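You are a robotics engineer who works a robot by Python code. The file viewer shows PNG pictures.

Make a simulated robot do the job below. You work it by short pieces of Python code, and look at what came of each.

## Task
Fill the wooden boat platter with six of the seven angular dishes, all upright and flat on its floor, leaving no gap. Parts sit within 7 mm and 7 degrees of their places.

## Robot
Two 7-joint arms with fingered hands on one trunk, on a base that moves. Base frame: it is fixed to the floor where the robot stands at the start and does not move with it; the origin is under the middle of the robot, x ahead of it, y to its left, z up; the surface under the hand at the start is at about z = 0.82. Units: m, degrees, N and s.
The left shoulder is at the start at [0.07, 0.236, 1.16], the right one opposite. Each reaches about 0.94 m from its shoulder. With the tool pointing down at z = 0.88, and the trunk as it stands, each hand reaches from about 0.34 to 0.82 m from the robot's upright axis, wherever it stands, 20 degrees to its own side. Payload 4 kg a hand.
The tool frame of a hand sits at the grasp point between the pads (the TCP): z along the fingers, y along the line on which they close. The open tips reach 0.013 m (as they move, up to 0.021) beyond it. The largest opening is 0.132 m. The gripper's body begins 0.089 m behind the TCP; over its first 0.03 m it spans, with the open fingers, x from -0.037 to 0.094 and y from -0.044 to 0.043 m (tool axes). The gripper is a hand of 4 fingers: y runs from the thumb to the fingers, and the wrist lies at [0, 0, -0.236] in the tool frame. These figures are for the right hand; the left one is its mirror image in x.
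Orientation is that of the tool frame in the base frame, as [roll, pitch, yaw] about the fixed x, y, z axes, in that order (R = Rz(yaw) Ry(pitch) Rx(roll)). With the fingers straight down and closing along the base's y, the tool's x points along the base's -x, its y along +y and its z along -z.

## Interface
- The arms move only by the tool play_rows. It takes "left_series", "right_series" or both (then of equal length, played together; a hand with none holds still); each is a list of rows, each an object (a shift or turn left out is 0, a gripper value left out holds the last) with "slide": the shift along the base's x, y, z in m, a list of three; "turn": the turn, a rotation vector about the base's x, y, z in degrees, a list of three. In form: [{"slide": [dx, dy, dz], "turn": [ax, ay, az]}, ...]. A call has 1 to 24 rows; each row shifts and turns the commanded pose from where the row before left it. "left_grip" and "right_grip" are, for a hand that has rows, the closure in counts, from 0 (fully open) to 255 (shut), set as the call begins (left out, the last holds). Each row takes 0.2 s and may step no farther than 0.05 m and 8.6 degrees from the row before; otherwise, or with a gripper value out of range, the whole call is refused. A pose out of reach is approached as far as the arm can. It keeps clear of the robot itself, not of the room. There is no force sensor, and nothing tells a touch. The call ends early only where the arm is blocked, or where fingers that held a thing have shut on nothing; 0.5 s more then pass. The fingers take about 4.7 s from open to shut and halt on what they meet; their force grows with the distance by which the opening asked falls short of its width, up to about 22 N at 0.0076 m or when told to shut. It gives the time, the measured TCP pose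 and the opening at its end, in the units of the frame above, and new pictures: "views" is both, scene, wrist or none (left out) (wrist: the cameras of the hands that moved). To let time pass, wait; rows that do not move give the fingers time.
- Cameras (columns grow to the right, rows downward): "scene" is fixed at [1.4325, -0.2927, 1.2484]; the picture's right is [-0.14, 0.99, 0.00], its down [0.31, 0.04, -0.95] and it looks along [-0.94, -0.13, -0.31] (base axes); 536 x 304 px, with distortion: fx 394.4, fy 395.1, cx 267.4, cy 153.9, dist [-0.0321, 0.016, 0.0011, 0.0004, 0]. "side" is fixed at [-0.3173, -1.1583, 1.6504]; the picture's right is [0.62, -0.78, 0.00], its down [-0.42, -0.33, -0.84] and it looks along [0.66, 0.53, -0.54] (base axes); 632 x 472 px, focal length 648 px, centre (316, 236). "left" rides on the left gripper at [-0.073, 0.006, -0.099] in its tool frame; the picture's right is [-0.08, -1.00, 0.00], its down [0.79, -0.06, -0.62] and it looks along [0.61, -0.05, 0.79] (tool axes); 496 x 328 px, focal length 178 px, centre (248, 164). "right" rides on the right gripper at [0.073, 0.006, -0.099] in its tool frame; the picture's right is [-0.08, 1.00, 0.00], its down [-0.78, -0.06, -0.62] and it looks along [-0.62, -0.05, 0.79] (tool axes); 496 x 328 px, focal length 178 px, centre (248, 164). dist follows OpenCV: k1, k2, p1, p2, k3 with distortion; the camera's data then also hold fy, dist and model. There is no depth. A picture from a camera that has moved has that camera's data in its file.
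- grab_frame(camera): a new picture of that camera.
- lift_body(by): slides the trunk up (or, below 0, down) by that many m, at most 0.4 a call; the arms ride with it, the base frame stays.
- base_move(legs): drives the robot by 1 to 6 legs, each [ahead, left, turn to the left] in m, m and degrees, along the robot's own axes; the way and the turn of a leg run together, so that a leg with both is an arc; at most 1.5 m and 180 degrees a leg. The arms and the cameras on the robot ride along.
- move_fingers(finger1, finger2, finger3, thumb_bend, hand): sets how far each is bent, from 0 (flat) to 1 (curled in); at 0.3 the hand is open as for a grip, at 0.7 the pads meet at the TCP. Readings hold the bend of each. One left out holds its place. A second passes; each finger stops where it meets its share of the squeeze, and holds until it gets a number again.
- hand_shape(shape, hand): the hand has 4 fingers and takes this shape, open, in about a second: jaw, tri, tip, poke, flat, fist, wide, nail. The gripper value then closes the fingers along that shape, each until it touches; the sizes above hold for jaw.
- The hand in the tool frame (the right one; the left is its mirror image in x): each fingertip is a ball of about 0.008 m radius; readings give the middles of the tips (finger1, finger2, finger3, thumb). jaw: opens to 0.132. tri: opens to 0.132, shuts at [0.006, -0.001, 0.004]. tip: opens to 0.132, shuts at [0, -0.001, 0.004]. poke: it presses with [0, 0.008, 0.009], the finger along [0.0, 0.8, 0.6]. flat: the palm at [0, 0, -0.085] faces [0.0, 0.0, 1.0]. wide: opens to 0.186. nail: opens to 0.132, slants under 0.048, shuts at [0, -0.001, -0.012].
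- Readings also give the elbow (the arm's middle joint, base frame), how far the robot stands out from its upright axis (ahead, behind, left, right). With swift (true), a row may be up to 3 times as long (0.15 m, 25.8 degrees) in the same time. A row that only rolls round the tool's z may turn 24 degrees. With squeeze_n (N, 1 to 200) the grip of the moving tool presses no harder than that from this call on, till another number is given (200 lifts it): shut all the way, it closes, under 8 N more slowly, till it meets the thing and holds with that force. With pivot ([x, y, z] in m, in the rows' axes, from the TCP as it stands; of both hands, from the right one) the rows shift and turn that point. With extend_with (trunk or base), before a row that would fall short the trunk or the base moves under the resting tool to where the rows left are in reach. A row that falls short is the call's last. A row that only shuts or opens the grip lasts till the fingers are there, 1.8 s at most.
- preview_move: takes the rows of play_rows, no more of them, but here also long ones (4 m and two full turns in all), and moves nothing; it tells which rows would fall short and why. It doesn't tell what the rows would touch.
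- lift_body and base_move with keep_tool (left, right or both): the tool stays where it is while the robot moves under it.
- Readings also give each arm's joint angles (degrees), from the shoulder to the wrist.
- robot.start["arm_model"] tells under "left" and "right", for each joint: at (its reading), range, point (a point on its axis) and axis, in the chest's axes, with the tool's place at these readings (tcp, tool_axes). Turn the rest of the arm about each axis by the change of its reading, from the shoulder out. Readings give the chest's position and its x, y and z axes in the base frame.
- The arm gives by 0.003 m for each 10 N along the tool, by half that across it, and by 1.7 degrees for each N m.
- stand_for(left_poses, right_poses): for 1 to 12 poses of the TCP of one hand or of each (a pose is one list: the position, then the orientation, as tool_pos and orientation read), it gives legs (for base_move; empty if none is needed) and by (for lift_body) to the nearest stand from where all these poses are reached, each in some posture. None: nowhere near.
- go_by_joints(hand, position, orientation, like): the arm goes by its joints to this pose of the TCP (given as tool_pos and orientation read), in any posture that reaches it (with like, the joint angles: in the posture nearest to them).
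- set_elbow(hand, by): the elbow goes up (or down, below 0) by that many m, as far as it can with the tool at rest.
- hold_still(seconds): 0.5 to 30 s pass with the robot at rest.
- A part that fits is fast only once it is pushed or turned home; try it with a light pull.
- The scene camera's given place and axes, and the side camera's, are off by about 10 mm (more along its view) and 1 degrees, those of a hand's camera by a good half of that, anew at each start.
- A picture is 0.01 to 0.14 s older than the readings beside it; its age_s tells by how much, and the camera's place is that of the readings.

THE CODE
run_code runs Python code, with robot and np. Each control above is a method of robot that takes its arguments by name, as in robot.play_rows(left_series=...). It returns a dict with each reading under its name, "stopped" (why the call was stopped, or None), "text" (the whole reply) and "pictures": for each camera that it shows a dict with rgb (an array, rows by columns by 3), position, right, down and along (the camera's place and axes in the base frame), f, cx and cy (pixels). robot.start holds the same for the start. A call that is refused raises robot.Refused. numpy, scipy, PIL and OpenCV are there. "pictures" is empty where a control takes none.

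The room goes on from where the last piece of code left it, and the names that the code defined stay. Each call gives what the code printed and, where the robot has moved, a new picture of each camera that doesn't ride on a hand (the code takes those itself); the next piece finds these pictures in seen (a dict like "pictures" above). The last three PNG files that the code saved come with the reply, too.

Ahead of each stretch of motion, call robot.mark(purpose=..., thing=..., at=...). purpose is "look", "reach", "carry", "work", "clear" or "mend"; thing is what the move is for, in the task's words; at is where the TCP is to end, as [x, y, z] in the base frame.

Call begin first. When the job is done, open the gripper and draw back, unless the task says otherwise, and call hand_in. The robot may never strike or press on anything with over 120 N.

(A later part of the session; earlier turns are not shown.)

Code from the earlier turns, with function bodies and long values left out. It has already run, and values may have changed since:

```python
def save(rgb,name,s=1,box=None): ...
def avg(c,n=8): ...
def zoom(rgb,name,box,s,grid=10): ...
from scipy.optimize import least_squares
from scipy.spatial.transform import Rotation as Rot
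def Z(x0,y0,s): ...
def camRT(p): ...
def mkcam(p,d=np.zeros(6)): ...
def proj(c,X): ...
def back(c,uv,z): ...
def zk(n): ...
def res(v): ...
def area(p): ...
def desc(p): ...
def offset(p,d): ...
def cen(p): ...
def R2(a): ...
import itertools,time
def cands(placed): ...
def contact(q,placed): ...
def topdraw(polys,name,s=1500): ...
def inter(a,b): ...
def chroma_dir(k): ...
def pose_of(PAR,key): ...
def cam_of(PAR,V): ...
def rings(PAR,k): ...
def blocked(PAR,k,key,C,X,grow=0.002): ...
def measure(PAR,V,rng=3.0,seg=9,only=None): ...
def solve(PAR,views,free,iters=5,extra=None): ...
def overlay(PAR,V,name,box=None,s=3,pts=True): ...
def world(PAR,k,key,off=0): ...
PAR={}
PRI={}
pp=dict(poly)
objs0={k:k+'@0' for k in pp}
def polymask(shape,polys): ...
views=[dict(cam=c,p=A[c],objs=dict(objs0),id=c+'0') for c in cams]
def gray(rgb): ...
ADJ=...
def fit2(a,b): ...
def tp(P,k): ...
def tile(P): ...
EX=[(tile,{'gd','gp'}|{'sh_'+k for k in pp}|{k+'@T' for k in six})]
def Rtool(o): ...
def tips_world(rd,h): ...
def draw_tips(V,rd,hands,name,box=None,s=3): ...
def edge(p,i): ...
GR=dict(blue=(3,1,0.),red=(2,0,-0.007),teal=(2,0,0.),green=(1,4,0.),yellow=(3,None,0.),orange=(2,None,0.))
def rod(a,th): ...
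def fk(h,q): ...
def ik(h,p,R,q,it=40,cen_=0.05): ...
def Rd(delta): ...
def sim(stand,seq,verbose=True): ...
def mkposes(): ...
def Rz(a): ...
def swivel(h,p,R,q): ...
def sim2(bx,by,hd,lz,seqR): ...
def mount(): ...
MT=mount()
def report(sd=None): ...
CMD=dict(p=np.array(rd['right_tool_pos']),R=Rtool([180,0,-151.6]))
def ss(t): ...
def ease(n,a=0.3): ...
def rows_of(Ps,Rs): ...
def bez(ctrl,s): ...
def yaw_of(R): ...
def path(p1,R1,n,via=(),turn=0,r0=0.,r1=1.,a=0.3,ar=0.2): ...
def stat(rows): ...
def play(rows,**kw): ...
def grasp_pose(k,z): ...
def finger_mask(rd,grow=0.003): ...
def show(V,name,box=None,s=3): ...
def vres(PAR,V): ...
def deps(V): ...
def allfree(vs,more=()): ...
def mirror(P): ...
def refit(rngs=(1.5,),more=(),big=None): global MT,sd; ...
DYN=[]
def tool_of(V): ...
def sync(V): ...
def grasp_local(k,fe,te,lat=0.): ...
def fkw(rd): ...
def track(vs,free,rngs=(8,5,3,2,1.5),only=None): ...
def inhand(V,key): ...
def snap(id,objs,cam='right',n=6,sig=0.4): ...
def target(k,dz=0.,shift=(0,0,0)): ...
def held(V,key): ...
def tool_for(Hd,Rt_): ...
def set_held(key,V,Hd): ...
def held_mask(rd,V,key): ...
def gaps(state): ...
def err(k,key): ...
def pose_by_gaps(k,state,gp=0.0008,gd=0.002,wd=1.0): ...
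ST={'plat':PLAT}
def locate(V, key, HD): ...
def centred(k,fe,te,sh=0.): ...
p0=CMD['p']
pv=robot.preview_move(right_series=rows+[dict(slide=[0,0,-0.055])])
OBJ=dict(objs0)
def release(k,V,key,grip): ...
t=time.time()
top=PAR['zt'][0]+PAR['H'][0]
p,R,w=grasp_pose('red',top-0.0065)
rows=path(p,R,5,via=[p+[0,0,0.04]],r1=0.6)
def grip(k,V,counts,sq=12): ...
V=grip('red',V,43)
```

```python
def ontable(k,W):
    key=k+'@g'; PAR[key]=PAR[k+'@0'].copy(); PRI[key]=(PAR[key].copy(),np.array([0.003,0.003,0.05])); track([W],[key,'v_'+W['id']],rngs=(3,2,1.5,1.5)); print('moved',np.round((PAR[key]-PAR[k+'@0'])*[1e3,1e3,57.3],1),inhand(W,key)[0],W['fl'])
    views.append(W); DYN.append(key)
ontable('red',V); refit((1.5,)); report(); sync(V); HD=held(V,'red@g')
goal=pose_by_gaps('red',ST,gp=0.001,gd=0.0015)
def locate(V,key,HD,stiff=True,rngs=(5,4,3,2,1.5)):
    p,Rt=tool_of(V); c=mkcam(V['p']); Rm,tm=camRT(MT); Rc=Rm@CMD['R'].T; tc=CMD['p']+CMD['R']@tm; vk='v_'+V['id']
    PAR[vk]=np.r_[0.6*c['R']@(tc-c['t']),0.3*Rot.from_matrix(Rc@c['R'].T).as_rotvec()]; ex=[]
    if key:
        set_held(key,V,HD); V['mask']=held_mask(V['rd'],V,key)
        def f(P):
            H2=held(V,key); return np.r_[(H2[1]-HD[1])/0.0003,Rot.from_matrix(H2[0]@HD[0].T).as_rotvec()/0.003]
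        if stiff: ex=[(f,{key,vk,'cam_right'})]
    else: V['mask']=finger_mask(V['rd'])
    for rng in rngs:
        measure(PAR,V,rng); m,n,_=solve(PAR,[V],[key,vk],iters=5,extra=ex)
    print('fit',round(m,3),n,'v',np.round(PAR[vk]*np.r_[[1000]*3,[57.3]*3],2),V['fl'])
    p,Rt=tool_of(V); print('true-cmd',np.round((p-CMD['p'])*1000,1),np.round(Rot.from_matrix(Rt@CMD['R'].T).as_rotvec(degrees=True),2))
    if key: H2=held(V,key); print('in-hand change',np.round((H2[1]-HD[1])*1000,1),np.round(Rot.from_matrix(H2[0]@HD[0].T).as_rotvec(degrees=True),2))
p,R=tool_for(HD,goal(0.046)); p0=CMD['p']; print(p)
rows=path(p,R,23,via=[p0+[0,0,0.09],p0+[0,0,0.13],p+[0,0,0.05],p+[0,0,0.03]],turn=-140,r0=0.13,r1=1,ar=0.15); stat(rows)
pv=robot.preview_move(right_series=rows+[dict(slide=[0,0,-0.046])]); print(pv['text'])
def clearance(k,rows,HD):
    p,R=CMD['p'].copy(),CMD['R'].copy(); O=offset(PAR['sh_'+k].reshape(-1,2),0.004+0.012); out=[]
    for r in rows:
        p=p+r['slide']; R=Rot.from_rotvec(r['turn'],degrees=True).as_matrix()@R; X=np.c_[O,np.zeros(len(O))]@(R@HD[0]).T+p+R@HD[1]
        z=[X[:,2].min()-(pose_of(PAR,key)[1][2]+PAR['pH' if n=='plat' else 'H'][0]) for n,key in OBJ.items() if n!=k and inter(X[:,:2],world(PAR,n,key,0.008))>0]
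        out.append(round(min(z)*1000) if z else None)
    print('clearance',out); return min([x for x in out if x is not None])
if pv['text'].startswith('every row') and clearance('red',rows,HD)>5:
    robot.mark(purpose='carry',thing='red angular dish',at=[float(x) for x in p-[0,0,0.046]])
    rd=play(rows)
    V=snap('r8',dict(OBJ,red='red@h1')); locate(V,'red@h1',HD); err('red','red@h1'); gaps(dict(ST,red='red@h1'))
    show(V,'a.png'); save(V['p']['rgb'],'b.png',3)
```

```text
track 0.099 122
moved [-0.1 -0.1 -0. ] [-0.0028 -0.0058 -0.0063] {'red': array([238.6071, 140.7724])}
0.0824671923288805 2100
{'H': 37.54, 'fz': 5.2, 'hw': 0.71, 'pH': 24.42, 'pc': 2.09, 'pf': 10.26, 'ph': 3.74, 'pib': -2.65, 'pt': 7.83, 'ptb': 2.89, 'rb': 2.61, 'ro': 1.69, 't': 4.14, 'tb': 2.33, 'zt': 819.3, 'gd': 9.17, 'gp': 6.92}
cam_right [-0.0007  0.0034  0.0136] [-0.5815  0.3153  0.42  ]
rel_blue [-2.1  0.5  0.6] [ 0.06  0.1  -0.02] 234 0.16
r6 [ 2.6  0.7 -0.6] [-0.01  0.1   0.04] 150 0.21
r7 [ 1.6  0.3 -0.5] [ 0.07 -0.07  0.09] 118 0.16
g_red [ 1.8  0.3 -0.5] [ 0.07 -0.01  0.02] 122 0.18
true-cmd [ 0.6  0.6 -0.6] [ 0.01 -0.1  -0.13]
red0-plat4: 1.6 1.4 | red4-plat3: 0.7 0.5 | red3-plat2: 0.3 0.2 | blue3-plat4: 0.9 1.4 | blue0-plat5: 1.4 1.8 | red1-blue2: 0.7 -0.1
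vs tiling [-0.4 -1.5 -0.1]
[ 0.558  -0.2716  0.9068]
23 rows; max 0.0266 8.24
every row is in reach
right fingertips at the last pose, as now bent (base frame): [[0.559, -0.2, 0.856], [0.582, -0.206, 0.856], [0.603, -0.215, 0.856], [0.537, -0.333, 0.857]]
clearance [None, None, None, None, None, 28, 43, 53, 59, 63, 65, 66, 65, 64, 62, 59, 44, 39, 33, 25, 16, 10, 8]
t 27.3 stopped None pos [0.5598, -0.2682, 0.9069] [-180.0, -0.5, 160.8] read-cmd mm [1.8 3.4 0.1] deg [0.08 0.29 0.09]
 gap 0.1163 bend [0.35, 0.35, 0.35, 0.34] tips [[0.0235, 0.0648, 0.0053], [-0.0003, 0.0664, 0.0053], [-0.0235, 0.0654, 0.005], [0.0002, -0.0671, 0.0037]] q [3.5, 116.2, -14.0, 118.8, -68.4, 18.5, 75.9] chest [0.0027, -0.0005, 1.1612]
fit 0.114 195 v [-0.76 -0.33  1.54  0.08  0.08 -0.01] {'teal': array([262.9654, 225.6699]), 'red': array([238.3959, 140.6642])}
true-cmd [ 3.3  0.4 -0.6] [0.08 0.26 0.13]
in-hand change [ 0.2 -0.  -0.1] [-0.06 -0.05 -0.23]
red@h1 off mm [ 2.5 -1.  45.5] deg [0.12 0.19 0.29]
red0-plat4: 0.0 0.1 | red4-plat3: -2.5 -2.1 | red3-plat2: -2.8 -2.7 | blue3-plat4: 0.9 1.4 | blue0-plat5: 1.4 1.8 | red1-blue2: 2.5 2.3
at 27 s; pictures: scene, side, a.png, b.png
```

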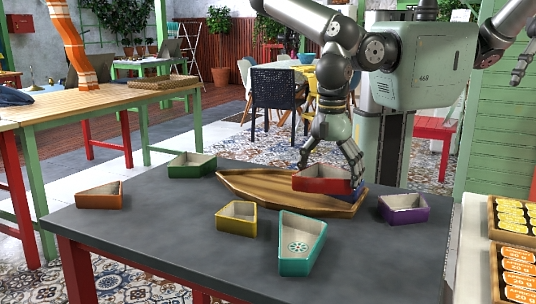

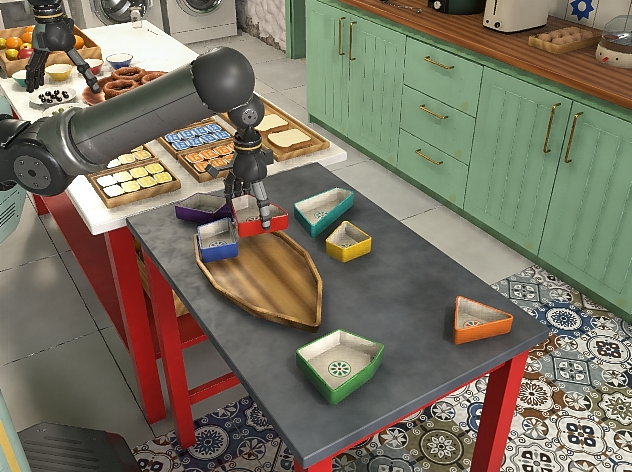

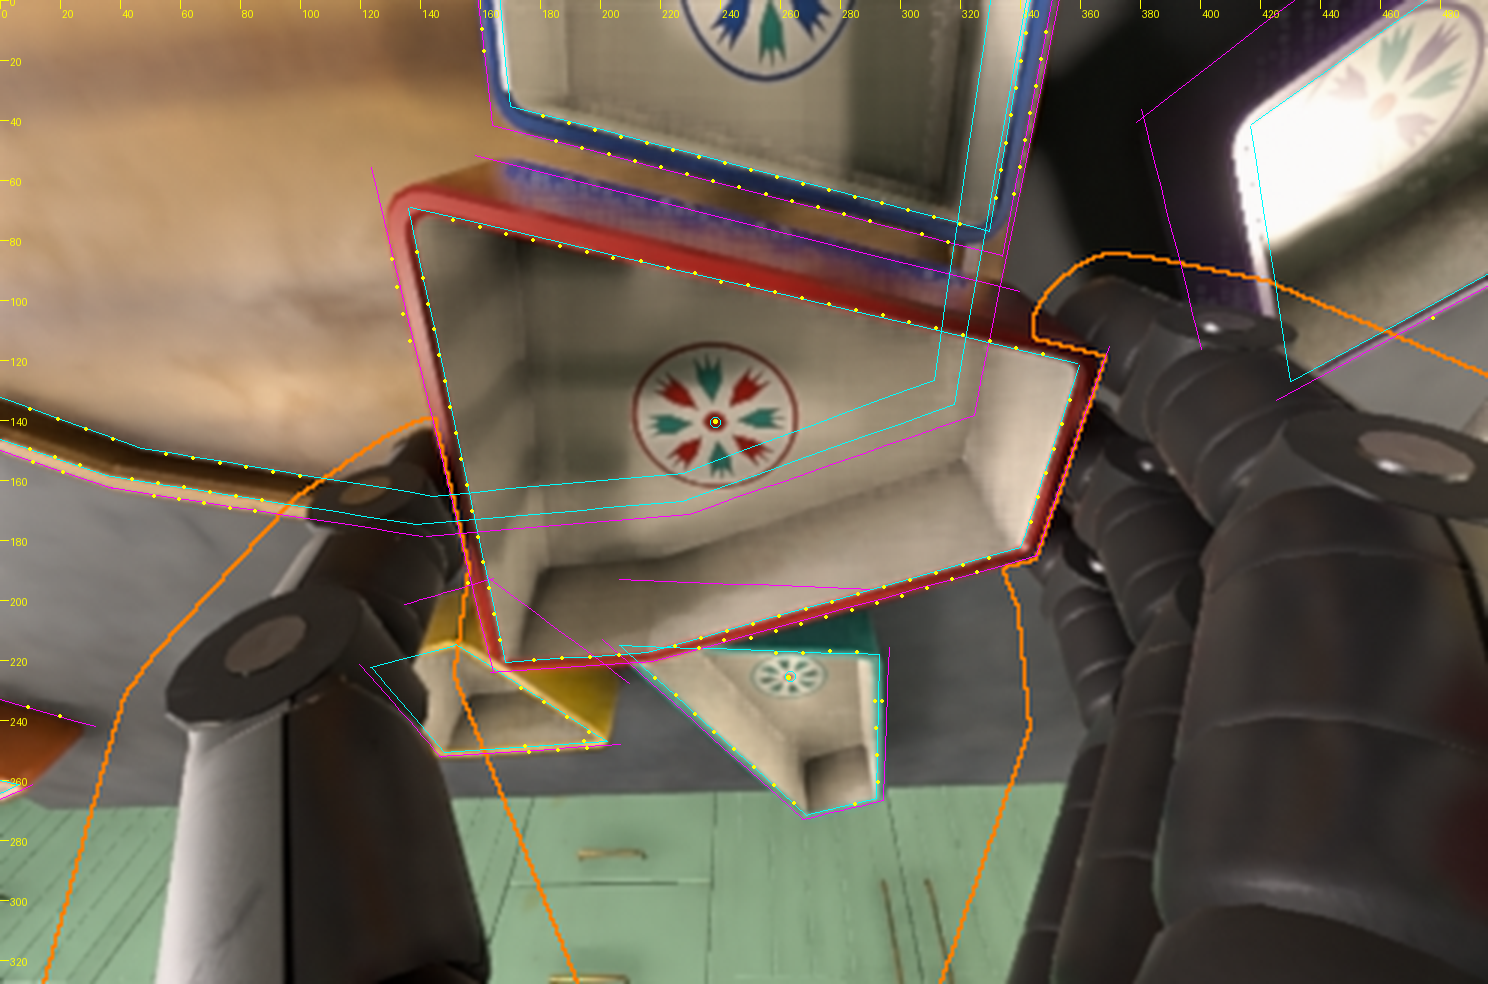

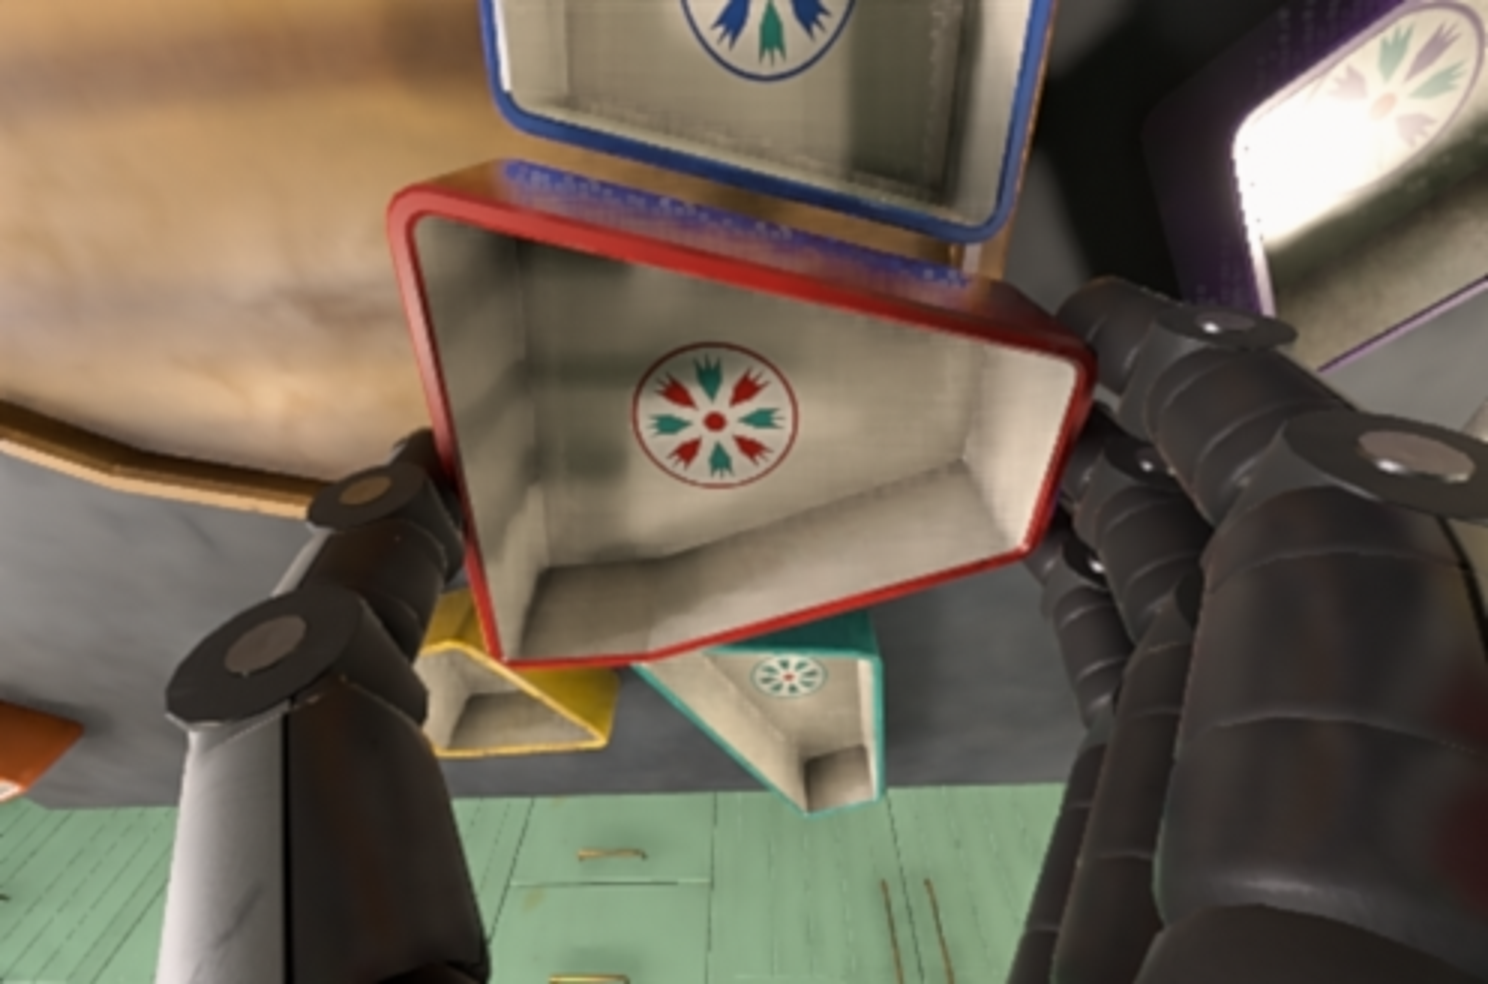

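```python
def addheld(V,key,Vg,keyg):
    def f(P):
        H2=held(V,key); H1=held(Vg,keyg); return np.r_[(H2[1]-H1[1])/0.0003,Rot.from_matrix(H2[0]@H1[0].T).as_rotvec()/0.003]
    views.append(V); DYN.append(key); EX.append((f,{key,keyg,'v_'+V['id'],'v_'+Vg['id'],'zt'}))
Vg=views[-1]; addheld(V,'red@h1',Vg,'red@g'); refit((1.5,)); report(); gaps(dict(ST,red='red@h1'))
def pose_by_gaps(k,state,gp=0.0008,gd=0.002,spec={}):
    Q={n:world(PAR,n,key,PAR['t'][0] if n!='plat' else PAR['pib'][0]) for n,key in state.items() if n!=k}; O=offset(PAR['sh_'+k].reshape(-1,2),PAR['t'][0]); R,t=target(k); x0=np.r_[t[:2],np.radians(yaw_of(R))]
    def f(x):
        Q[k]=O@R2(x[2]).T+x[:2]; r=[]
        for a,i,b,j in ADJ:
            if a in Q and b in Q and k in(a,b):
                p=Q[a][[i,(i+1)%len(Q[a])]]; q0,q1,e,n=edge(Q[b],j)
                s=(p-q0)@e; d=(p-q0)@n; d=d[0]+(d[1]-d[0])*(np.clip(s,0,(q1-q0)@e)-s[0])/(s[1]-s[0])
                g=spec.get(i if a==k else j,gp if b=='plat' else gd)
                r+=list((-d if b=='plat' else d)-g)
        return np.r_[r,0.05*(x-x0)*[1,1,0.05]]*1000
    x=least_squares(f,x0).x; f(x); PAR['tmp@P']=x; print('GOAL',end=' '); gaps(dict(state,**{k:'tmp@P'})); print('vs tiling',np.round((x-x0)*[1000,1000,57.3],1))
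    return lambda dz=0.:(Rz(np.degrees(x[2])),np.r_[x[:2],PAR['zt'][0]+PAR['pf'][0]+dz])
goal=pose_by_gaps('red',ST,gp=0.0,gd=0.0012,spec={0:0.0005}); sync(V); HD=held(V,'red@h1')
p,R=tool_for(HD,goal(0.017)); rows=path(p,R,5,via=[p+[0,0,0.028],p+[0,0,0.02]],r1=0.4); stat(rows)
rd=play(rows)
V=snap('r9',dict(OBJ,red='red@h2')); locate(V,'red@h2',HD); err('red','red@h2'); gaps(dict(ST,red='red@h2'))
show(V,'a.png'); zoom(avg('side',4)['rgb'],'b.png',(180,180,320,290),8)
```

```text
0.08635231893846369 2290
{'H': 37.68, 'fz': 5.41, 'hw': 0.76, 'pH': 24.58, 'pc': 2.13, 'pf': 10.35, 'ph': 3.81, 'pib': -2.67, 'pt': 7.81, 'ptb': 2.72, 'rb': 2.52, 'ro': 1.68, 't': 4.17, 'tb': 2.18, 'zt': 819.24, 'gd': 9.27, 'gp': 6.98}
cam_right [-0.0006  0.0033  0.0135] [-0.5693  0.3173  0.4325]
r6 [ 2.6  0.8 -0.6] [0.   0.1  0.04] 149 0.21
r7 [ 1.5  0.4 -0.5] [ 0.08 -0.07  0.1 ] 118 0.2
g_red [ 1.9  0.5 -0.5] [0.08 0.01 0.02] 123 0.17
r8 [-0.6 -0.3  1.2] [ 0.07  0.05 -0.01] 192 0.22
red0-plat4: -0.2 -0.1 | red4-plat3: -2.5 -2.1 | red3-plat2: -2.7 -2.5 | blue3-plat4: 0.7 1.2 | blue0-plat5: 1.3 1.7 | red1-blue2: 2.5 2.2
GOAL red0-plat4: 0.8 0.7 | red4-plat3: -0.1 -0.1 | red3-plat2: -0.4 -0.4 | blue3-plat4: 0.7 1.2 | blue0-plat5: 1.3 1.7 | red1-blue2: 1.0 0.3
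vs tiling [ 0.3 -0.9  0.1]
true-cmd [ 3.1  0.8 -0.4] [0.1  0.25 0.14]
5 rows; max 0.008 0.16
t 28.8 stopped None pos [0.5589, -0.2696, 0.8789] [-179.9, -0.1, 160.3] read-cmd mm [0.1 1.3 1.1] deg [-0.11 -0.11 -0.33]
 gap 0.1163 bend [0.35, 0.35, 0.35, 0.34] tips [[0.0235, 0.0648, 0.0053], [-0.0003, 0.0664, 0.0053], [-0.0235, 0.0654, 0.005], [0.0002, -0.0671, 0.0037]] q [1.5, 113.7, -15.2, 119.3, -66.7, 14.1, 76.9] chest [0.0026, -0.0006, 1.1612]
fit 0.103 188 v [-0.2   0.06  0.66  0.28  0.01  0.04] {'red': array([238.3994, 140.6638])}
true-cmd [ 1.   0.4 -0.4] [-0.36 -0.4  -0.24]
in-hand change [ 0.  -0.   0.1] [ 0.03  0.04 -0.04]
red@h2 off mm [ 1.5 -0.7 16.6] deg [-0.37 -0.35 -0.12]
red0-plat4: 0.3 0.0 | red4-plat3: -1.2 -1.5 | red3-plat2: -1.2 -1.4 | blue3-plat4: 0.7 1.2 | blue0-plat5: 1.3 1.7 | red1-blue2: 2.1 1.0
at 29 s; pictures: scene, side, a.png, b.png
```

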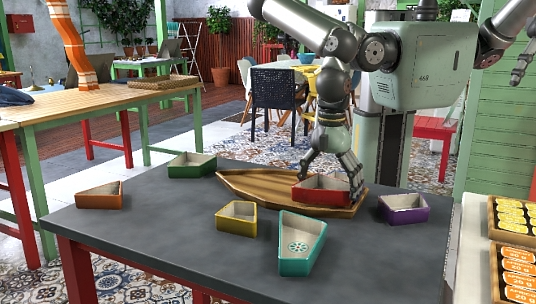

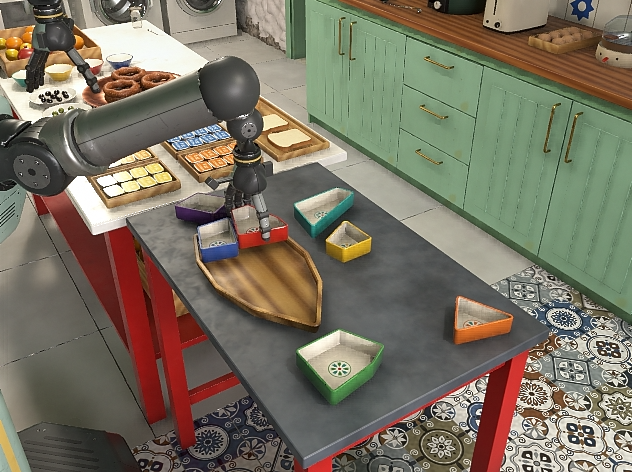

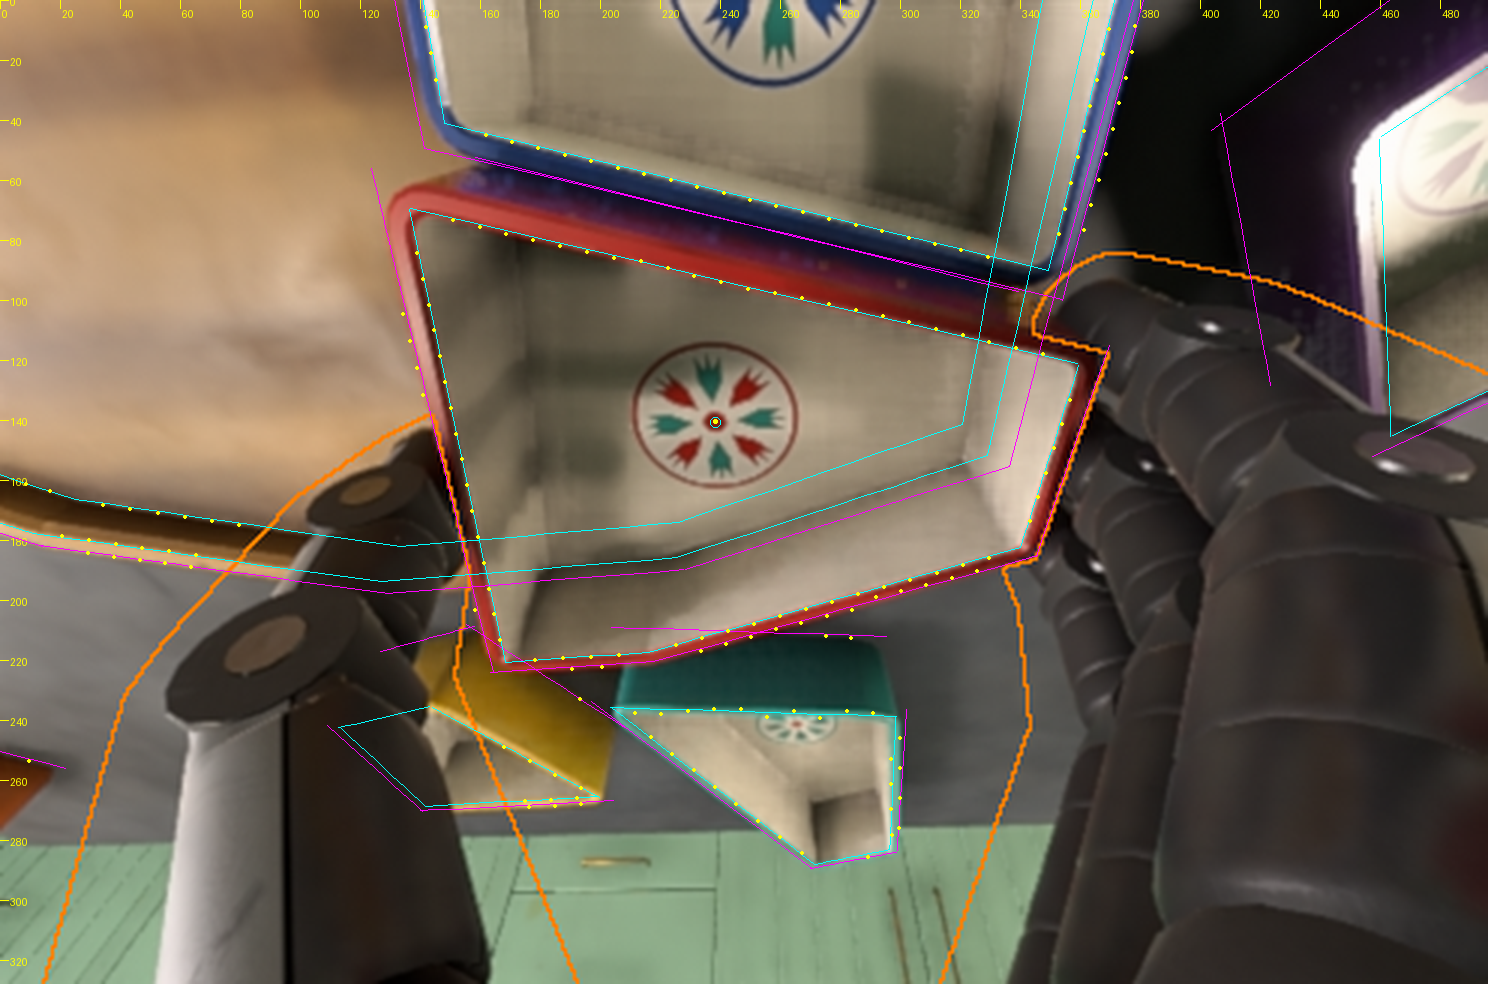

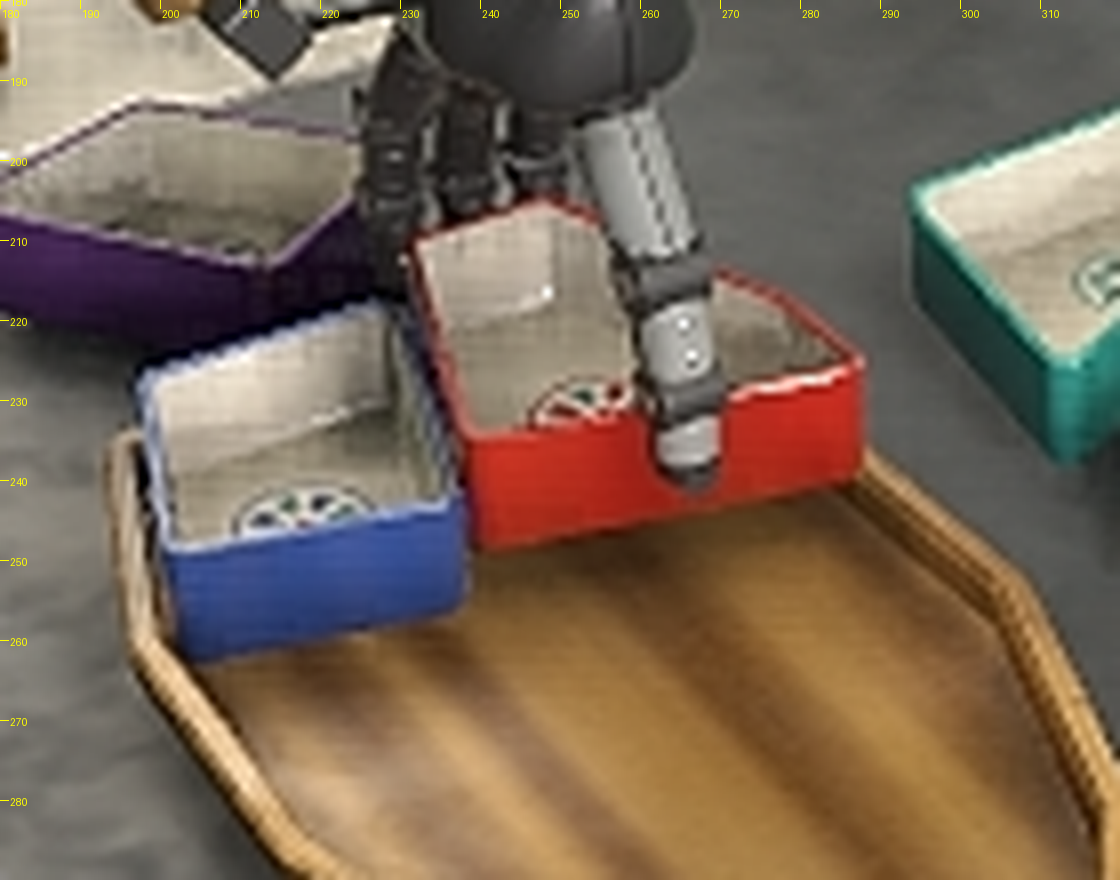

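```python
addheld(V,'red@h2',Vg,'red@g'); sync(V)
p,R=tool_for(HD,goal(0.0)); rows=path(p,R,4,via=[p+[0,0,0.016],p+[0,0,0.01]],r1=0.5); stat(rows)
rd=play(rows)
V=snap('r10',dict(OBJ,red='red@h3')); locate(V,'red@h3',HD); err('red','red@h3'); gaps(dict(ST,red='red@h3'))
show(V,'a.png'); zoom(avg('side',4)['rgb'],'b.png',(180,180,320,290),8); save(255*(V['p']['rgb']/255)**0.6,'c.png',4,(100,0,420,240))
```

```text
true-cmd [ 1.   0.4 -0.4] [-0.36 -0.4  -0.24]
4 rows; max 0.0059 0.29
t 29.9 stopped None pos [0.558, -0.2695, 0.8612] [-179.8, -0.6, 160.8] read-cmd mm [-0.8  1.4  0.4] deg [-0.03  0.4   0.17]
 gap 0.1168 bend [0.36, 0.35, 0.36, 0.34] tips [[0.0235, 0.0648, 0.0053], [0.0002, 0.0664, 0.0059], [-0.0235, 0.0655, 0.0067], [0.0002, -0.0671, 0.0037]] q [-0.9, 112.2, -14.9, 118.6, -66.0, 12.5, 76.0] chest [0.0027, -0.0007, 1.1612]
fit 0.105 192 v [-0.81  0.24 -1.05  0.   -0.14 -0.04] {'red': array([237.9167, 140.6128])}
true-cmd [-0.6 -0.6  0.7] [-0.14  0.38  0.3 ]
in-hand change [-0.  -0.4  0.2] [ 0.08 -0.03 -0.07]
red@h3 off mm [-0.6 -2.   0.5] deg [-0.23  0.39  0.45]
red0-plat4: 2.0 2.2 | red4-plat3: 0.5 1.2 | red3-plat2: -0.3 -0.0 | blue3-plat4: 0.7 1.2 | blue0-plat5: 1.3 1.7 | red1-blue2: 0.6 0.6
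at 30 s; pictures: scene, side, a.png, b.png, c.png
```

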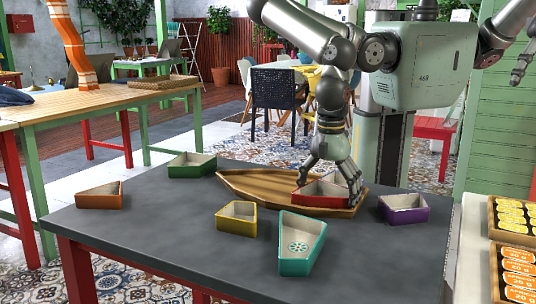

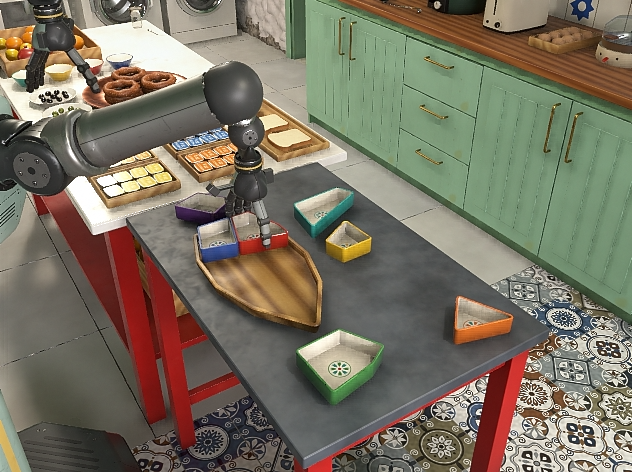

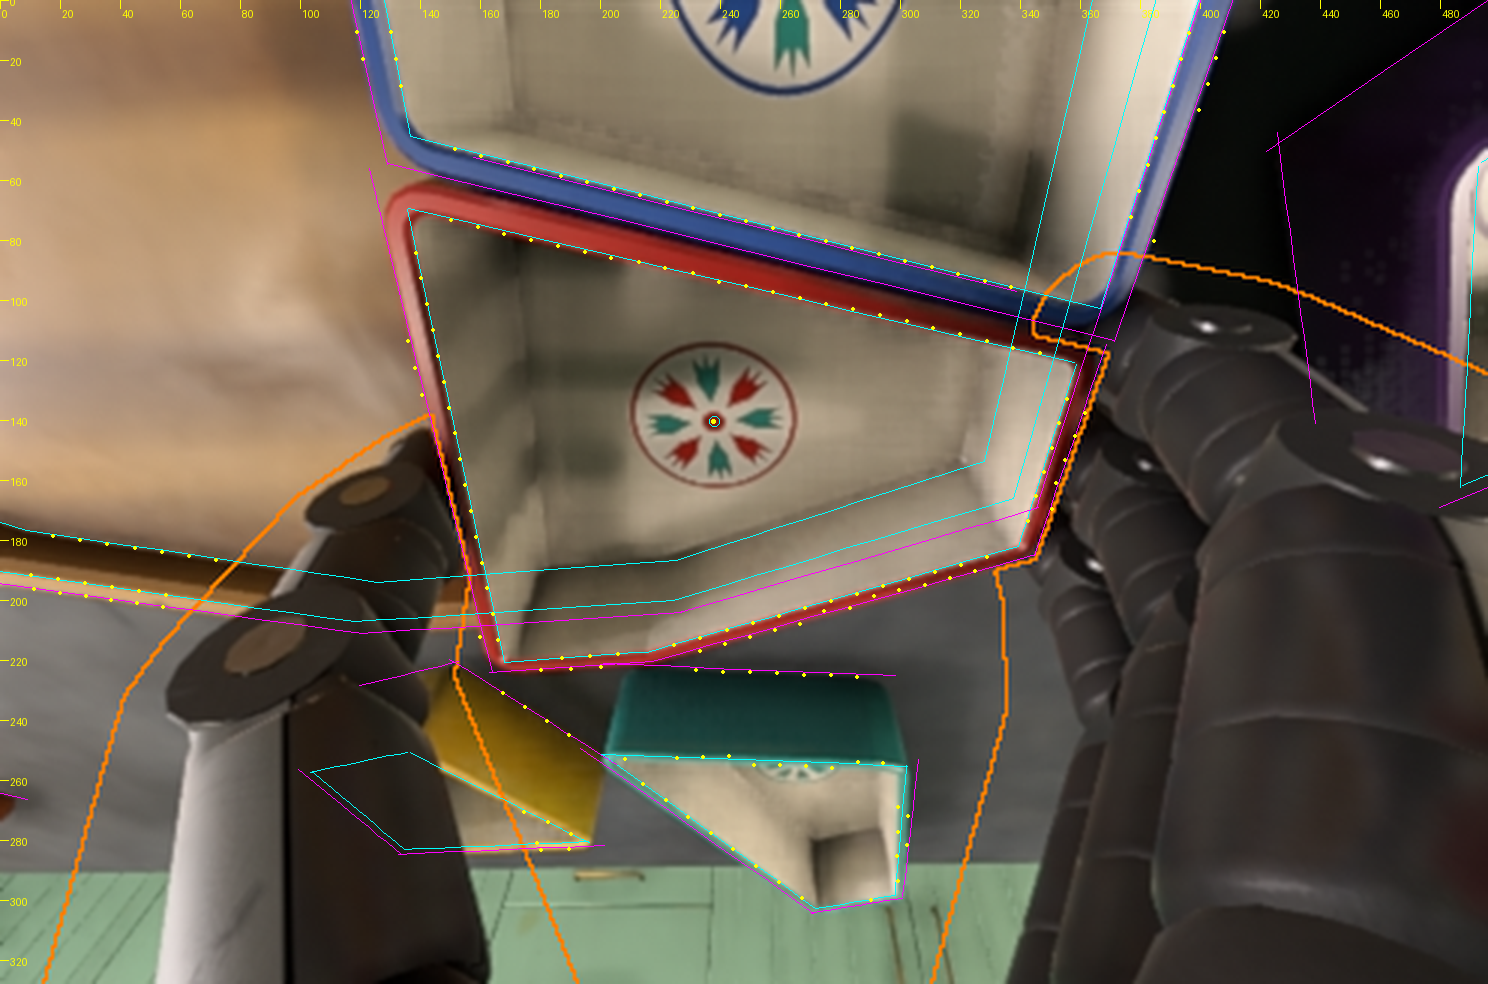

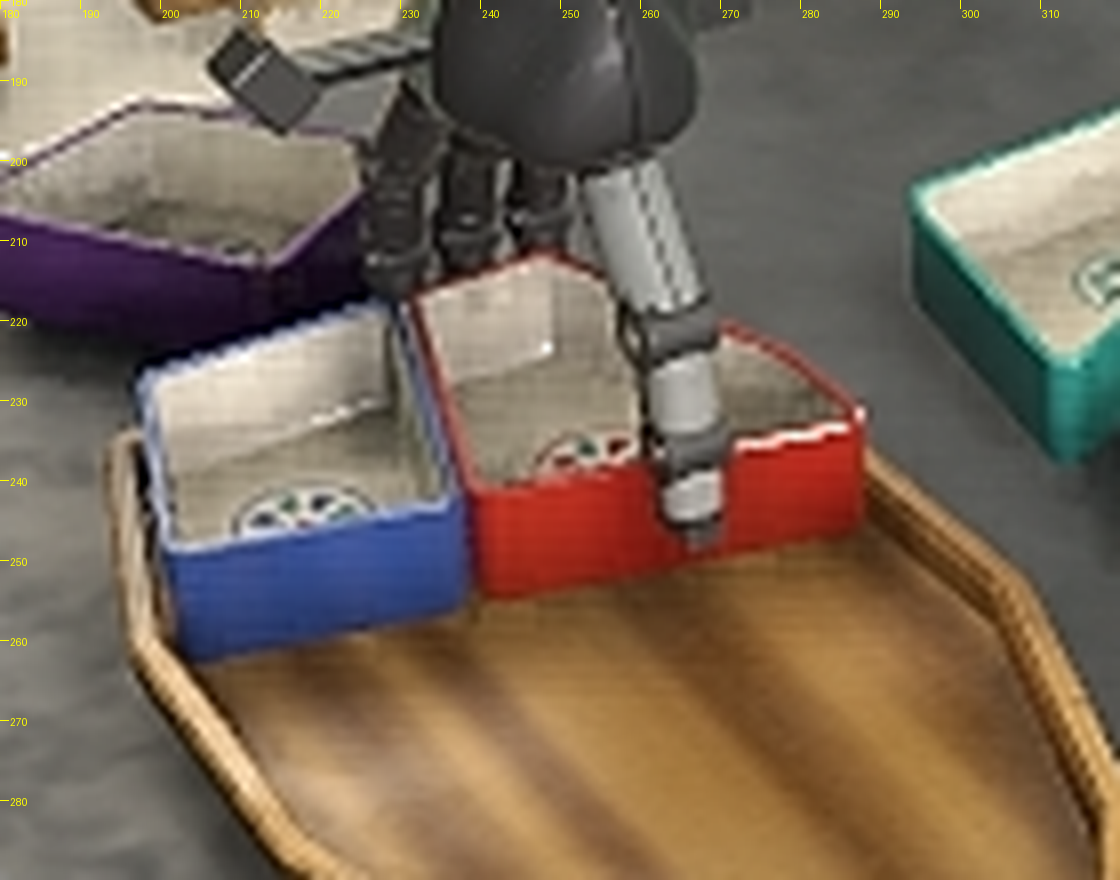

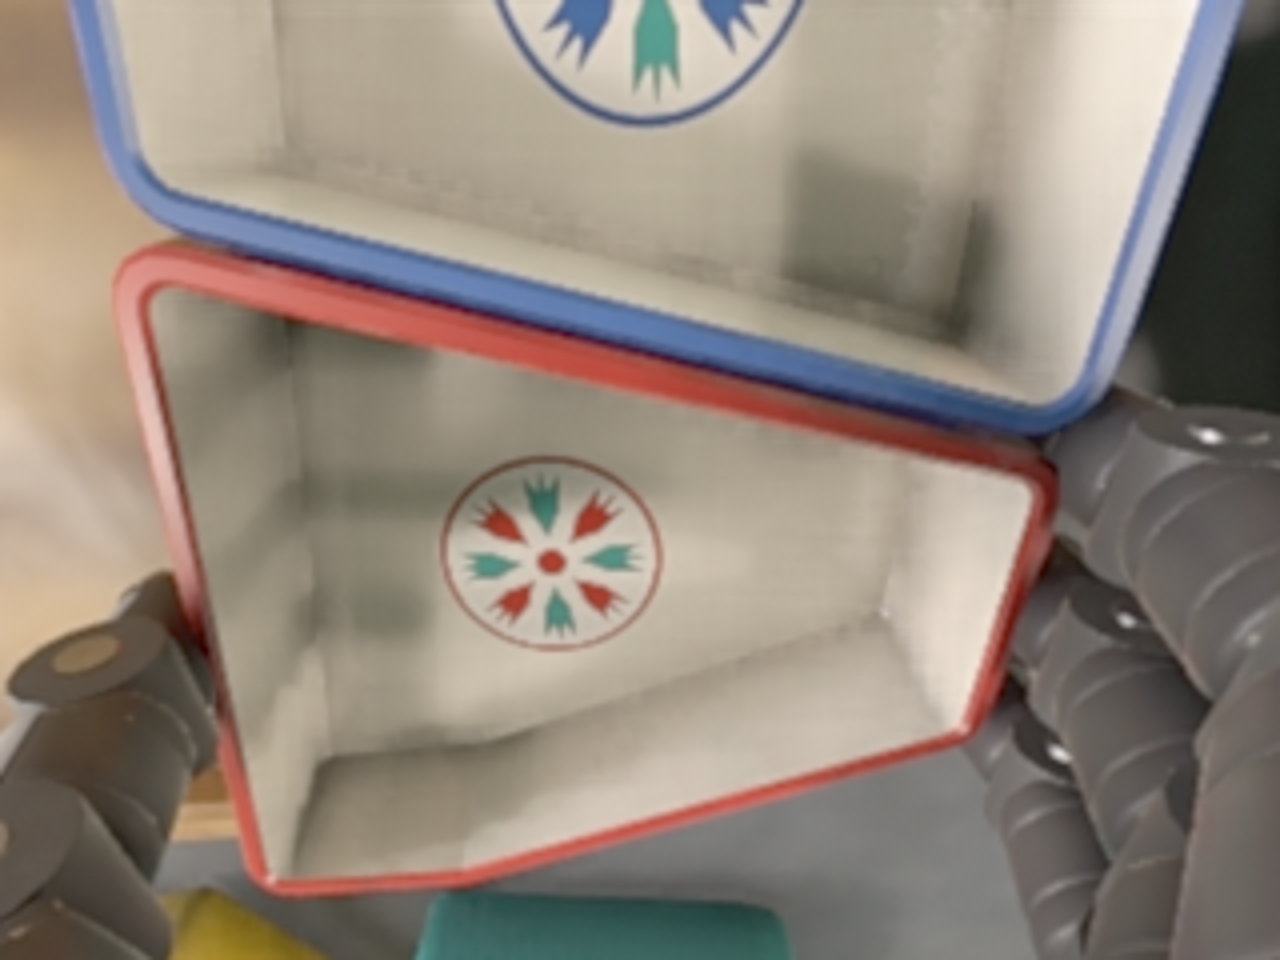

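```python
addheld(V,'red@h3',Vg,'red@g'); sync(V); HD=held(V,'red@h3')
goal=pose_by_gaps('red',ST,gp=-0.1,gd=0.0006) if False else pose_by_gaps('red',ST,gp=-0.0002,gd=0.0005,spec={0:0.0001})
p,R=tool_for(HD,goal(0.0)); rows=path(p,R,1); print(rows)
rd=play(rows)
V=snap('r11',dict(OBJ,red='red@h4')); locate(V,'red@h4',HD); err('red','red@h4'); gaps(dict(ST,red='red@h4'))
GR['teal']=(2,0,0.); print(grasp_local('teal',*GR['teal']))
```

```text
true-cmd [-0.6 -0.6  0.7] [-0.14  0.38  0.3 ]
GOAL red0-plat4: 0.2 0.1 | red4-plat3: -0.3 -0.1 | red3-plat2: -0.4 -0.3 | blue3-plat4: 0.7 1.2 | blue0-plat5: 1.3 1.7 | red1-blue2: 0.6 0.1
vs tiling [ 0.4 -0.3  0.2]
[{'slide': [0.000790001096105275, 0.0015945161784869932, -0.00047618082112210747], 'turn': [0.23065684953949928, -0.38516368688244657, -0.2831212693713298]}]
t 30.4 stopped None pos [0.5579, -0.269, 0.8614] [179.6, -0.5, 160.4] read-cmd mm [-1.1  1.   0.4] deg [ 0.41  0.11 -0.26]
 gap 0.1168 bend [0.36, 0.35, 0.36, 0.34] tips [[0.0235, 0.0648, 0.0053], [0.0002, 0.0664, 0.0059], [-0.0235, 0.0655, 0.0067], [0.0002, -0.0671, 0.0037]] q [0.1, 111.9, -15.8, 118.7, -65.6, 12.3, 76.4] chest [0.0026, -0.0008, 1.1612]
fit 0.094 189 v [-0.75  0.75 -0.07  0.04 -0.08  0.11] {'red': array([237.9136, 140.8105])}
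true-cmd [-0.1 -0.  -0.1] [ 0.41  0.05 -0.19]
in-hand change [-0.1 -0.  -0. ] [ 0.09 -0.15 -0.01]
red@h4 off mm [ 0.3 -0.1 -0.1] deg [ 0.28 -0.06 -0.01]
red0-plat4: 0.1 -0.1 | red4-plat3: -0.1 -0.2 | red3-plat2: -0.1 -0.2 | blue3-plat4: 0.7 1.2 | blue0-plat5: 1.3 1.7 | red1-blue2: 0.6 -0.2
(array([0.0002, 0.0051]), np.float64(74.5104449016557), np.float64(0.0861280832372036), (np.float64(0.08113545561898922), np.float64(0.06011155775244365), np.float64(0.08780543539588648), np.float64(0.10783456086841046)))
at 30 s; pictures: scene, side
```

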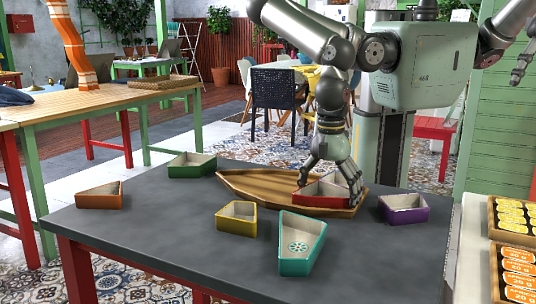

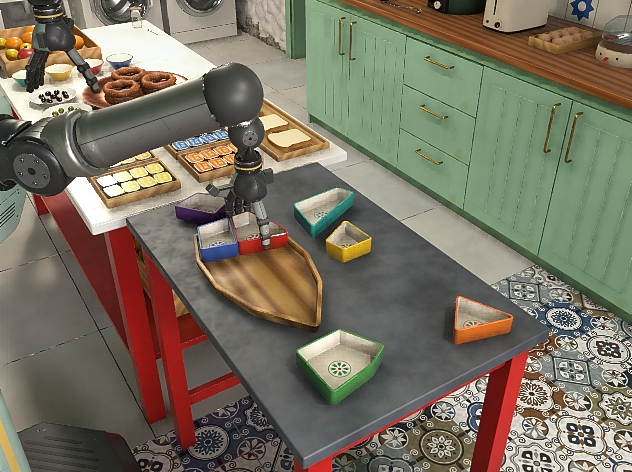

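```python
sync(V); W=release('red',V,'red@h4',0)
p,R,w=grasp_pose('teal',0.905); p0=CMD['p']
rows=path(p,R,11,via=[p0+[0,0,0.07],p0+[0,0,0.09],p+[0,0,0.04],p+[0,0,0.02]],r0=0.2,r1=1,a=0.35); stat(rows); print(np.round([r['slide'] for r in rows[:4]],4))
pv=robot.preview_move(right_series=rows+[dict(slide=[0,0,-0.055])]); print(pv['text'])
if pv['text'].startswith('every row'):
    robot.mark(purpose='reach',thing='teal angular dish',at=[float(p[0]),float(p[1]),0.85])
    rd=play(rows)
    V=snap('r12',OBJ); locate(V,None,None); views.append(V); refit((5,3,2,1.5),big=[V]); report(); gaps(ST); show(V,'b.png')
    for k in pp: print(k,desc(PAR['sh_'+k].reshape(-1,2)))
```

```text
true-cmd [-0.1 -0.  -0.1] [ 0.41  0.05 -0.19]
t 31.7 stopped None pos [0.5584, -0.2674, 0.8613] [179.6, -0.5, 160.3] read-cmd mm [-0.5  2.6  0.4] deg [ 0.    0.05 -0.16]
 gap 0.1318 bend [0.3, 0.3, 0.3, 0.3] tips [[0.0236, 0.0742, 0.0055], [-0.0007, 0.074, 0.0043], [-0.0231, 0.074, 0.0063], [-0.0004, -0.0756, 0.0036]] q [0.1, 111.9, -15.7, 118.7, -65.6, 12.3, 76.4] chest [0.0025, -0.0005, 1.1612]
track 0.132 187
red@P off mm [0.1 0.  0. ] deg [0.   0.   0.12]
red0-plat4: -0.1 -0.1 | red4-plat3: -0.0 0.1 | red3-plat2: -0.0 -0.0 | blue3-plat4: 0.7 1.2 | blue0-plat5: 1.3 1.7 | red1-blue2: 0.3 -0.3
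true-cmd [-0.3  0.2  1. ] [ 0.09 -0.06  0.05]
11 rows; max 0.0362 0.56
[[ 0.     -0.      0.0047]
 [ 0.0003 -0.0001  0.0141]
 [ 0.0045 -0.0013  0.0229]
 [ 0.0221 -0.0065  0.0225]]
every row is in reach
right fingertips at the last pose, as now bent (base frame): [[0.743, -0.246, 0.844], [0.765, -0.252, 0.844], [0.787, -0.258, 0.843], [0.725, -0.396, 0.845]]
t 34.3 stopped None pos [0.7454, -0.3228, 0.904] [180.0, -0.1, 164.4] read-cmd mm [-1.4  2.2 -1. ] deg [ 0.03  0.1  -0.11]
 gap 0.1318 bend [0.3, 0.3, 0.3, 0.29] tips [[0.0236, 0.0742, 0.0055], [-0.0007, 0.074, 0.0043], [-0.0229, 0.0736, 0.0051], [-0.0004, -0.0756, 0.0036]] q [-41.6, 128.2, 5.3, 70.8, -56.9, 39.4, 53.6] chest [0.0032, -0.0004, 1.1612]
fit 0.246 168 v [-2.59  0.73 -3.61 -0.08 -0.4  -0.35] {'teal': array([248.2724, 111.4073])}
true-cmd [-2.6  0.8  2.1] [ 0.53 -0.02 -0.12]
0.08941551823030945 3040
{'H': 37.9, 'fz': 5.66, 'hw': 0.8, 'pH': 24.88, 'pc': 2.15, 'pf': 10.6, 'ph': 3.85, 'pib': -2.69, 'pt': 7.8, 'ptb': 2.42, 'rb': 2.83, 'ro': 1.42, 't': 4.03, 'tb': 2.13, 'zt': 818.94, 'gd': 9.62, 'gp': 7.05}
cam_right [-0.0008  0.0033  0.0132] [-0.5475  0.249   0.4725]
r9 [0.3 0.3 0.7] [0.14 0.12 0.03] 187 0.21
r10 [-0.6  0.3 -1. ] [-0.07 -0.16 -0.05] 192 0.21
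rel_red [-0.7  0.8 -0.3] [ 0.02 -0.16  0.05] 190 0.2
r12 [-1.6 -0.6 -1.1] [ 0.1  -0.08  0.09] 175 0.3
red0-plat4: 0.1 0.1 | red4-plat3: 0.5 0.7 | red3-plat2: 0.6 0.6 | blue3-plat4: 0.7 1.3 | blue0-plat5: 1.4 1.8 | red1-blue2: 0.5 -0.0
purple area 69.3 L [103.9  74.5  87.3  74.9] ang [ 72.2  94.8  83.3 109.7]
blue area 68.8 L [ 87.   74.7 103.1  74.2] ang [109.6  83.2  94.4  72.8]
teal area 111.4 L [183.8  45.  135.4 105.8] ang [ 58.7  88.4 111.2 101.7]
yellow area 52.9 L [73.4 87.7 91.9 46.3] ang [105.2  87.2  65.  102.6]
red area 87.2 L [ 41.4 105.3 107.2  38.5  91. ] ang [109.7 107.1  85.6  75.  162.6]
orange area 50.9 L [119.  110.5  98.6] ang [60.2 50.7 69.1]
green area 116.1 L [111.1  93.6  46.   85.4  92.5] ang [ 92.6  79.5 161.2  91.6 115.1]
plat area 623.5 L [132.  104.3 101.7  97.1 136.1  98.2 100.3 105.1 131.6] ang [ 69.1 162.  161.2 162.8 109.5 109.4 162.8 161.2 162. ]
at 34 s; pictures: scene, side, b.png
```

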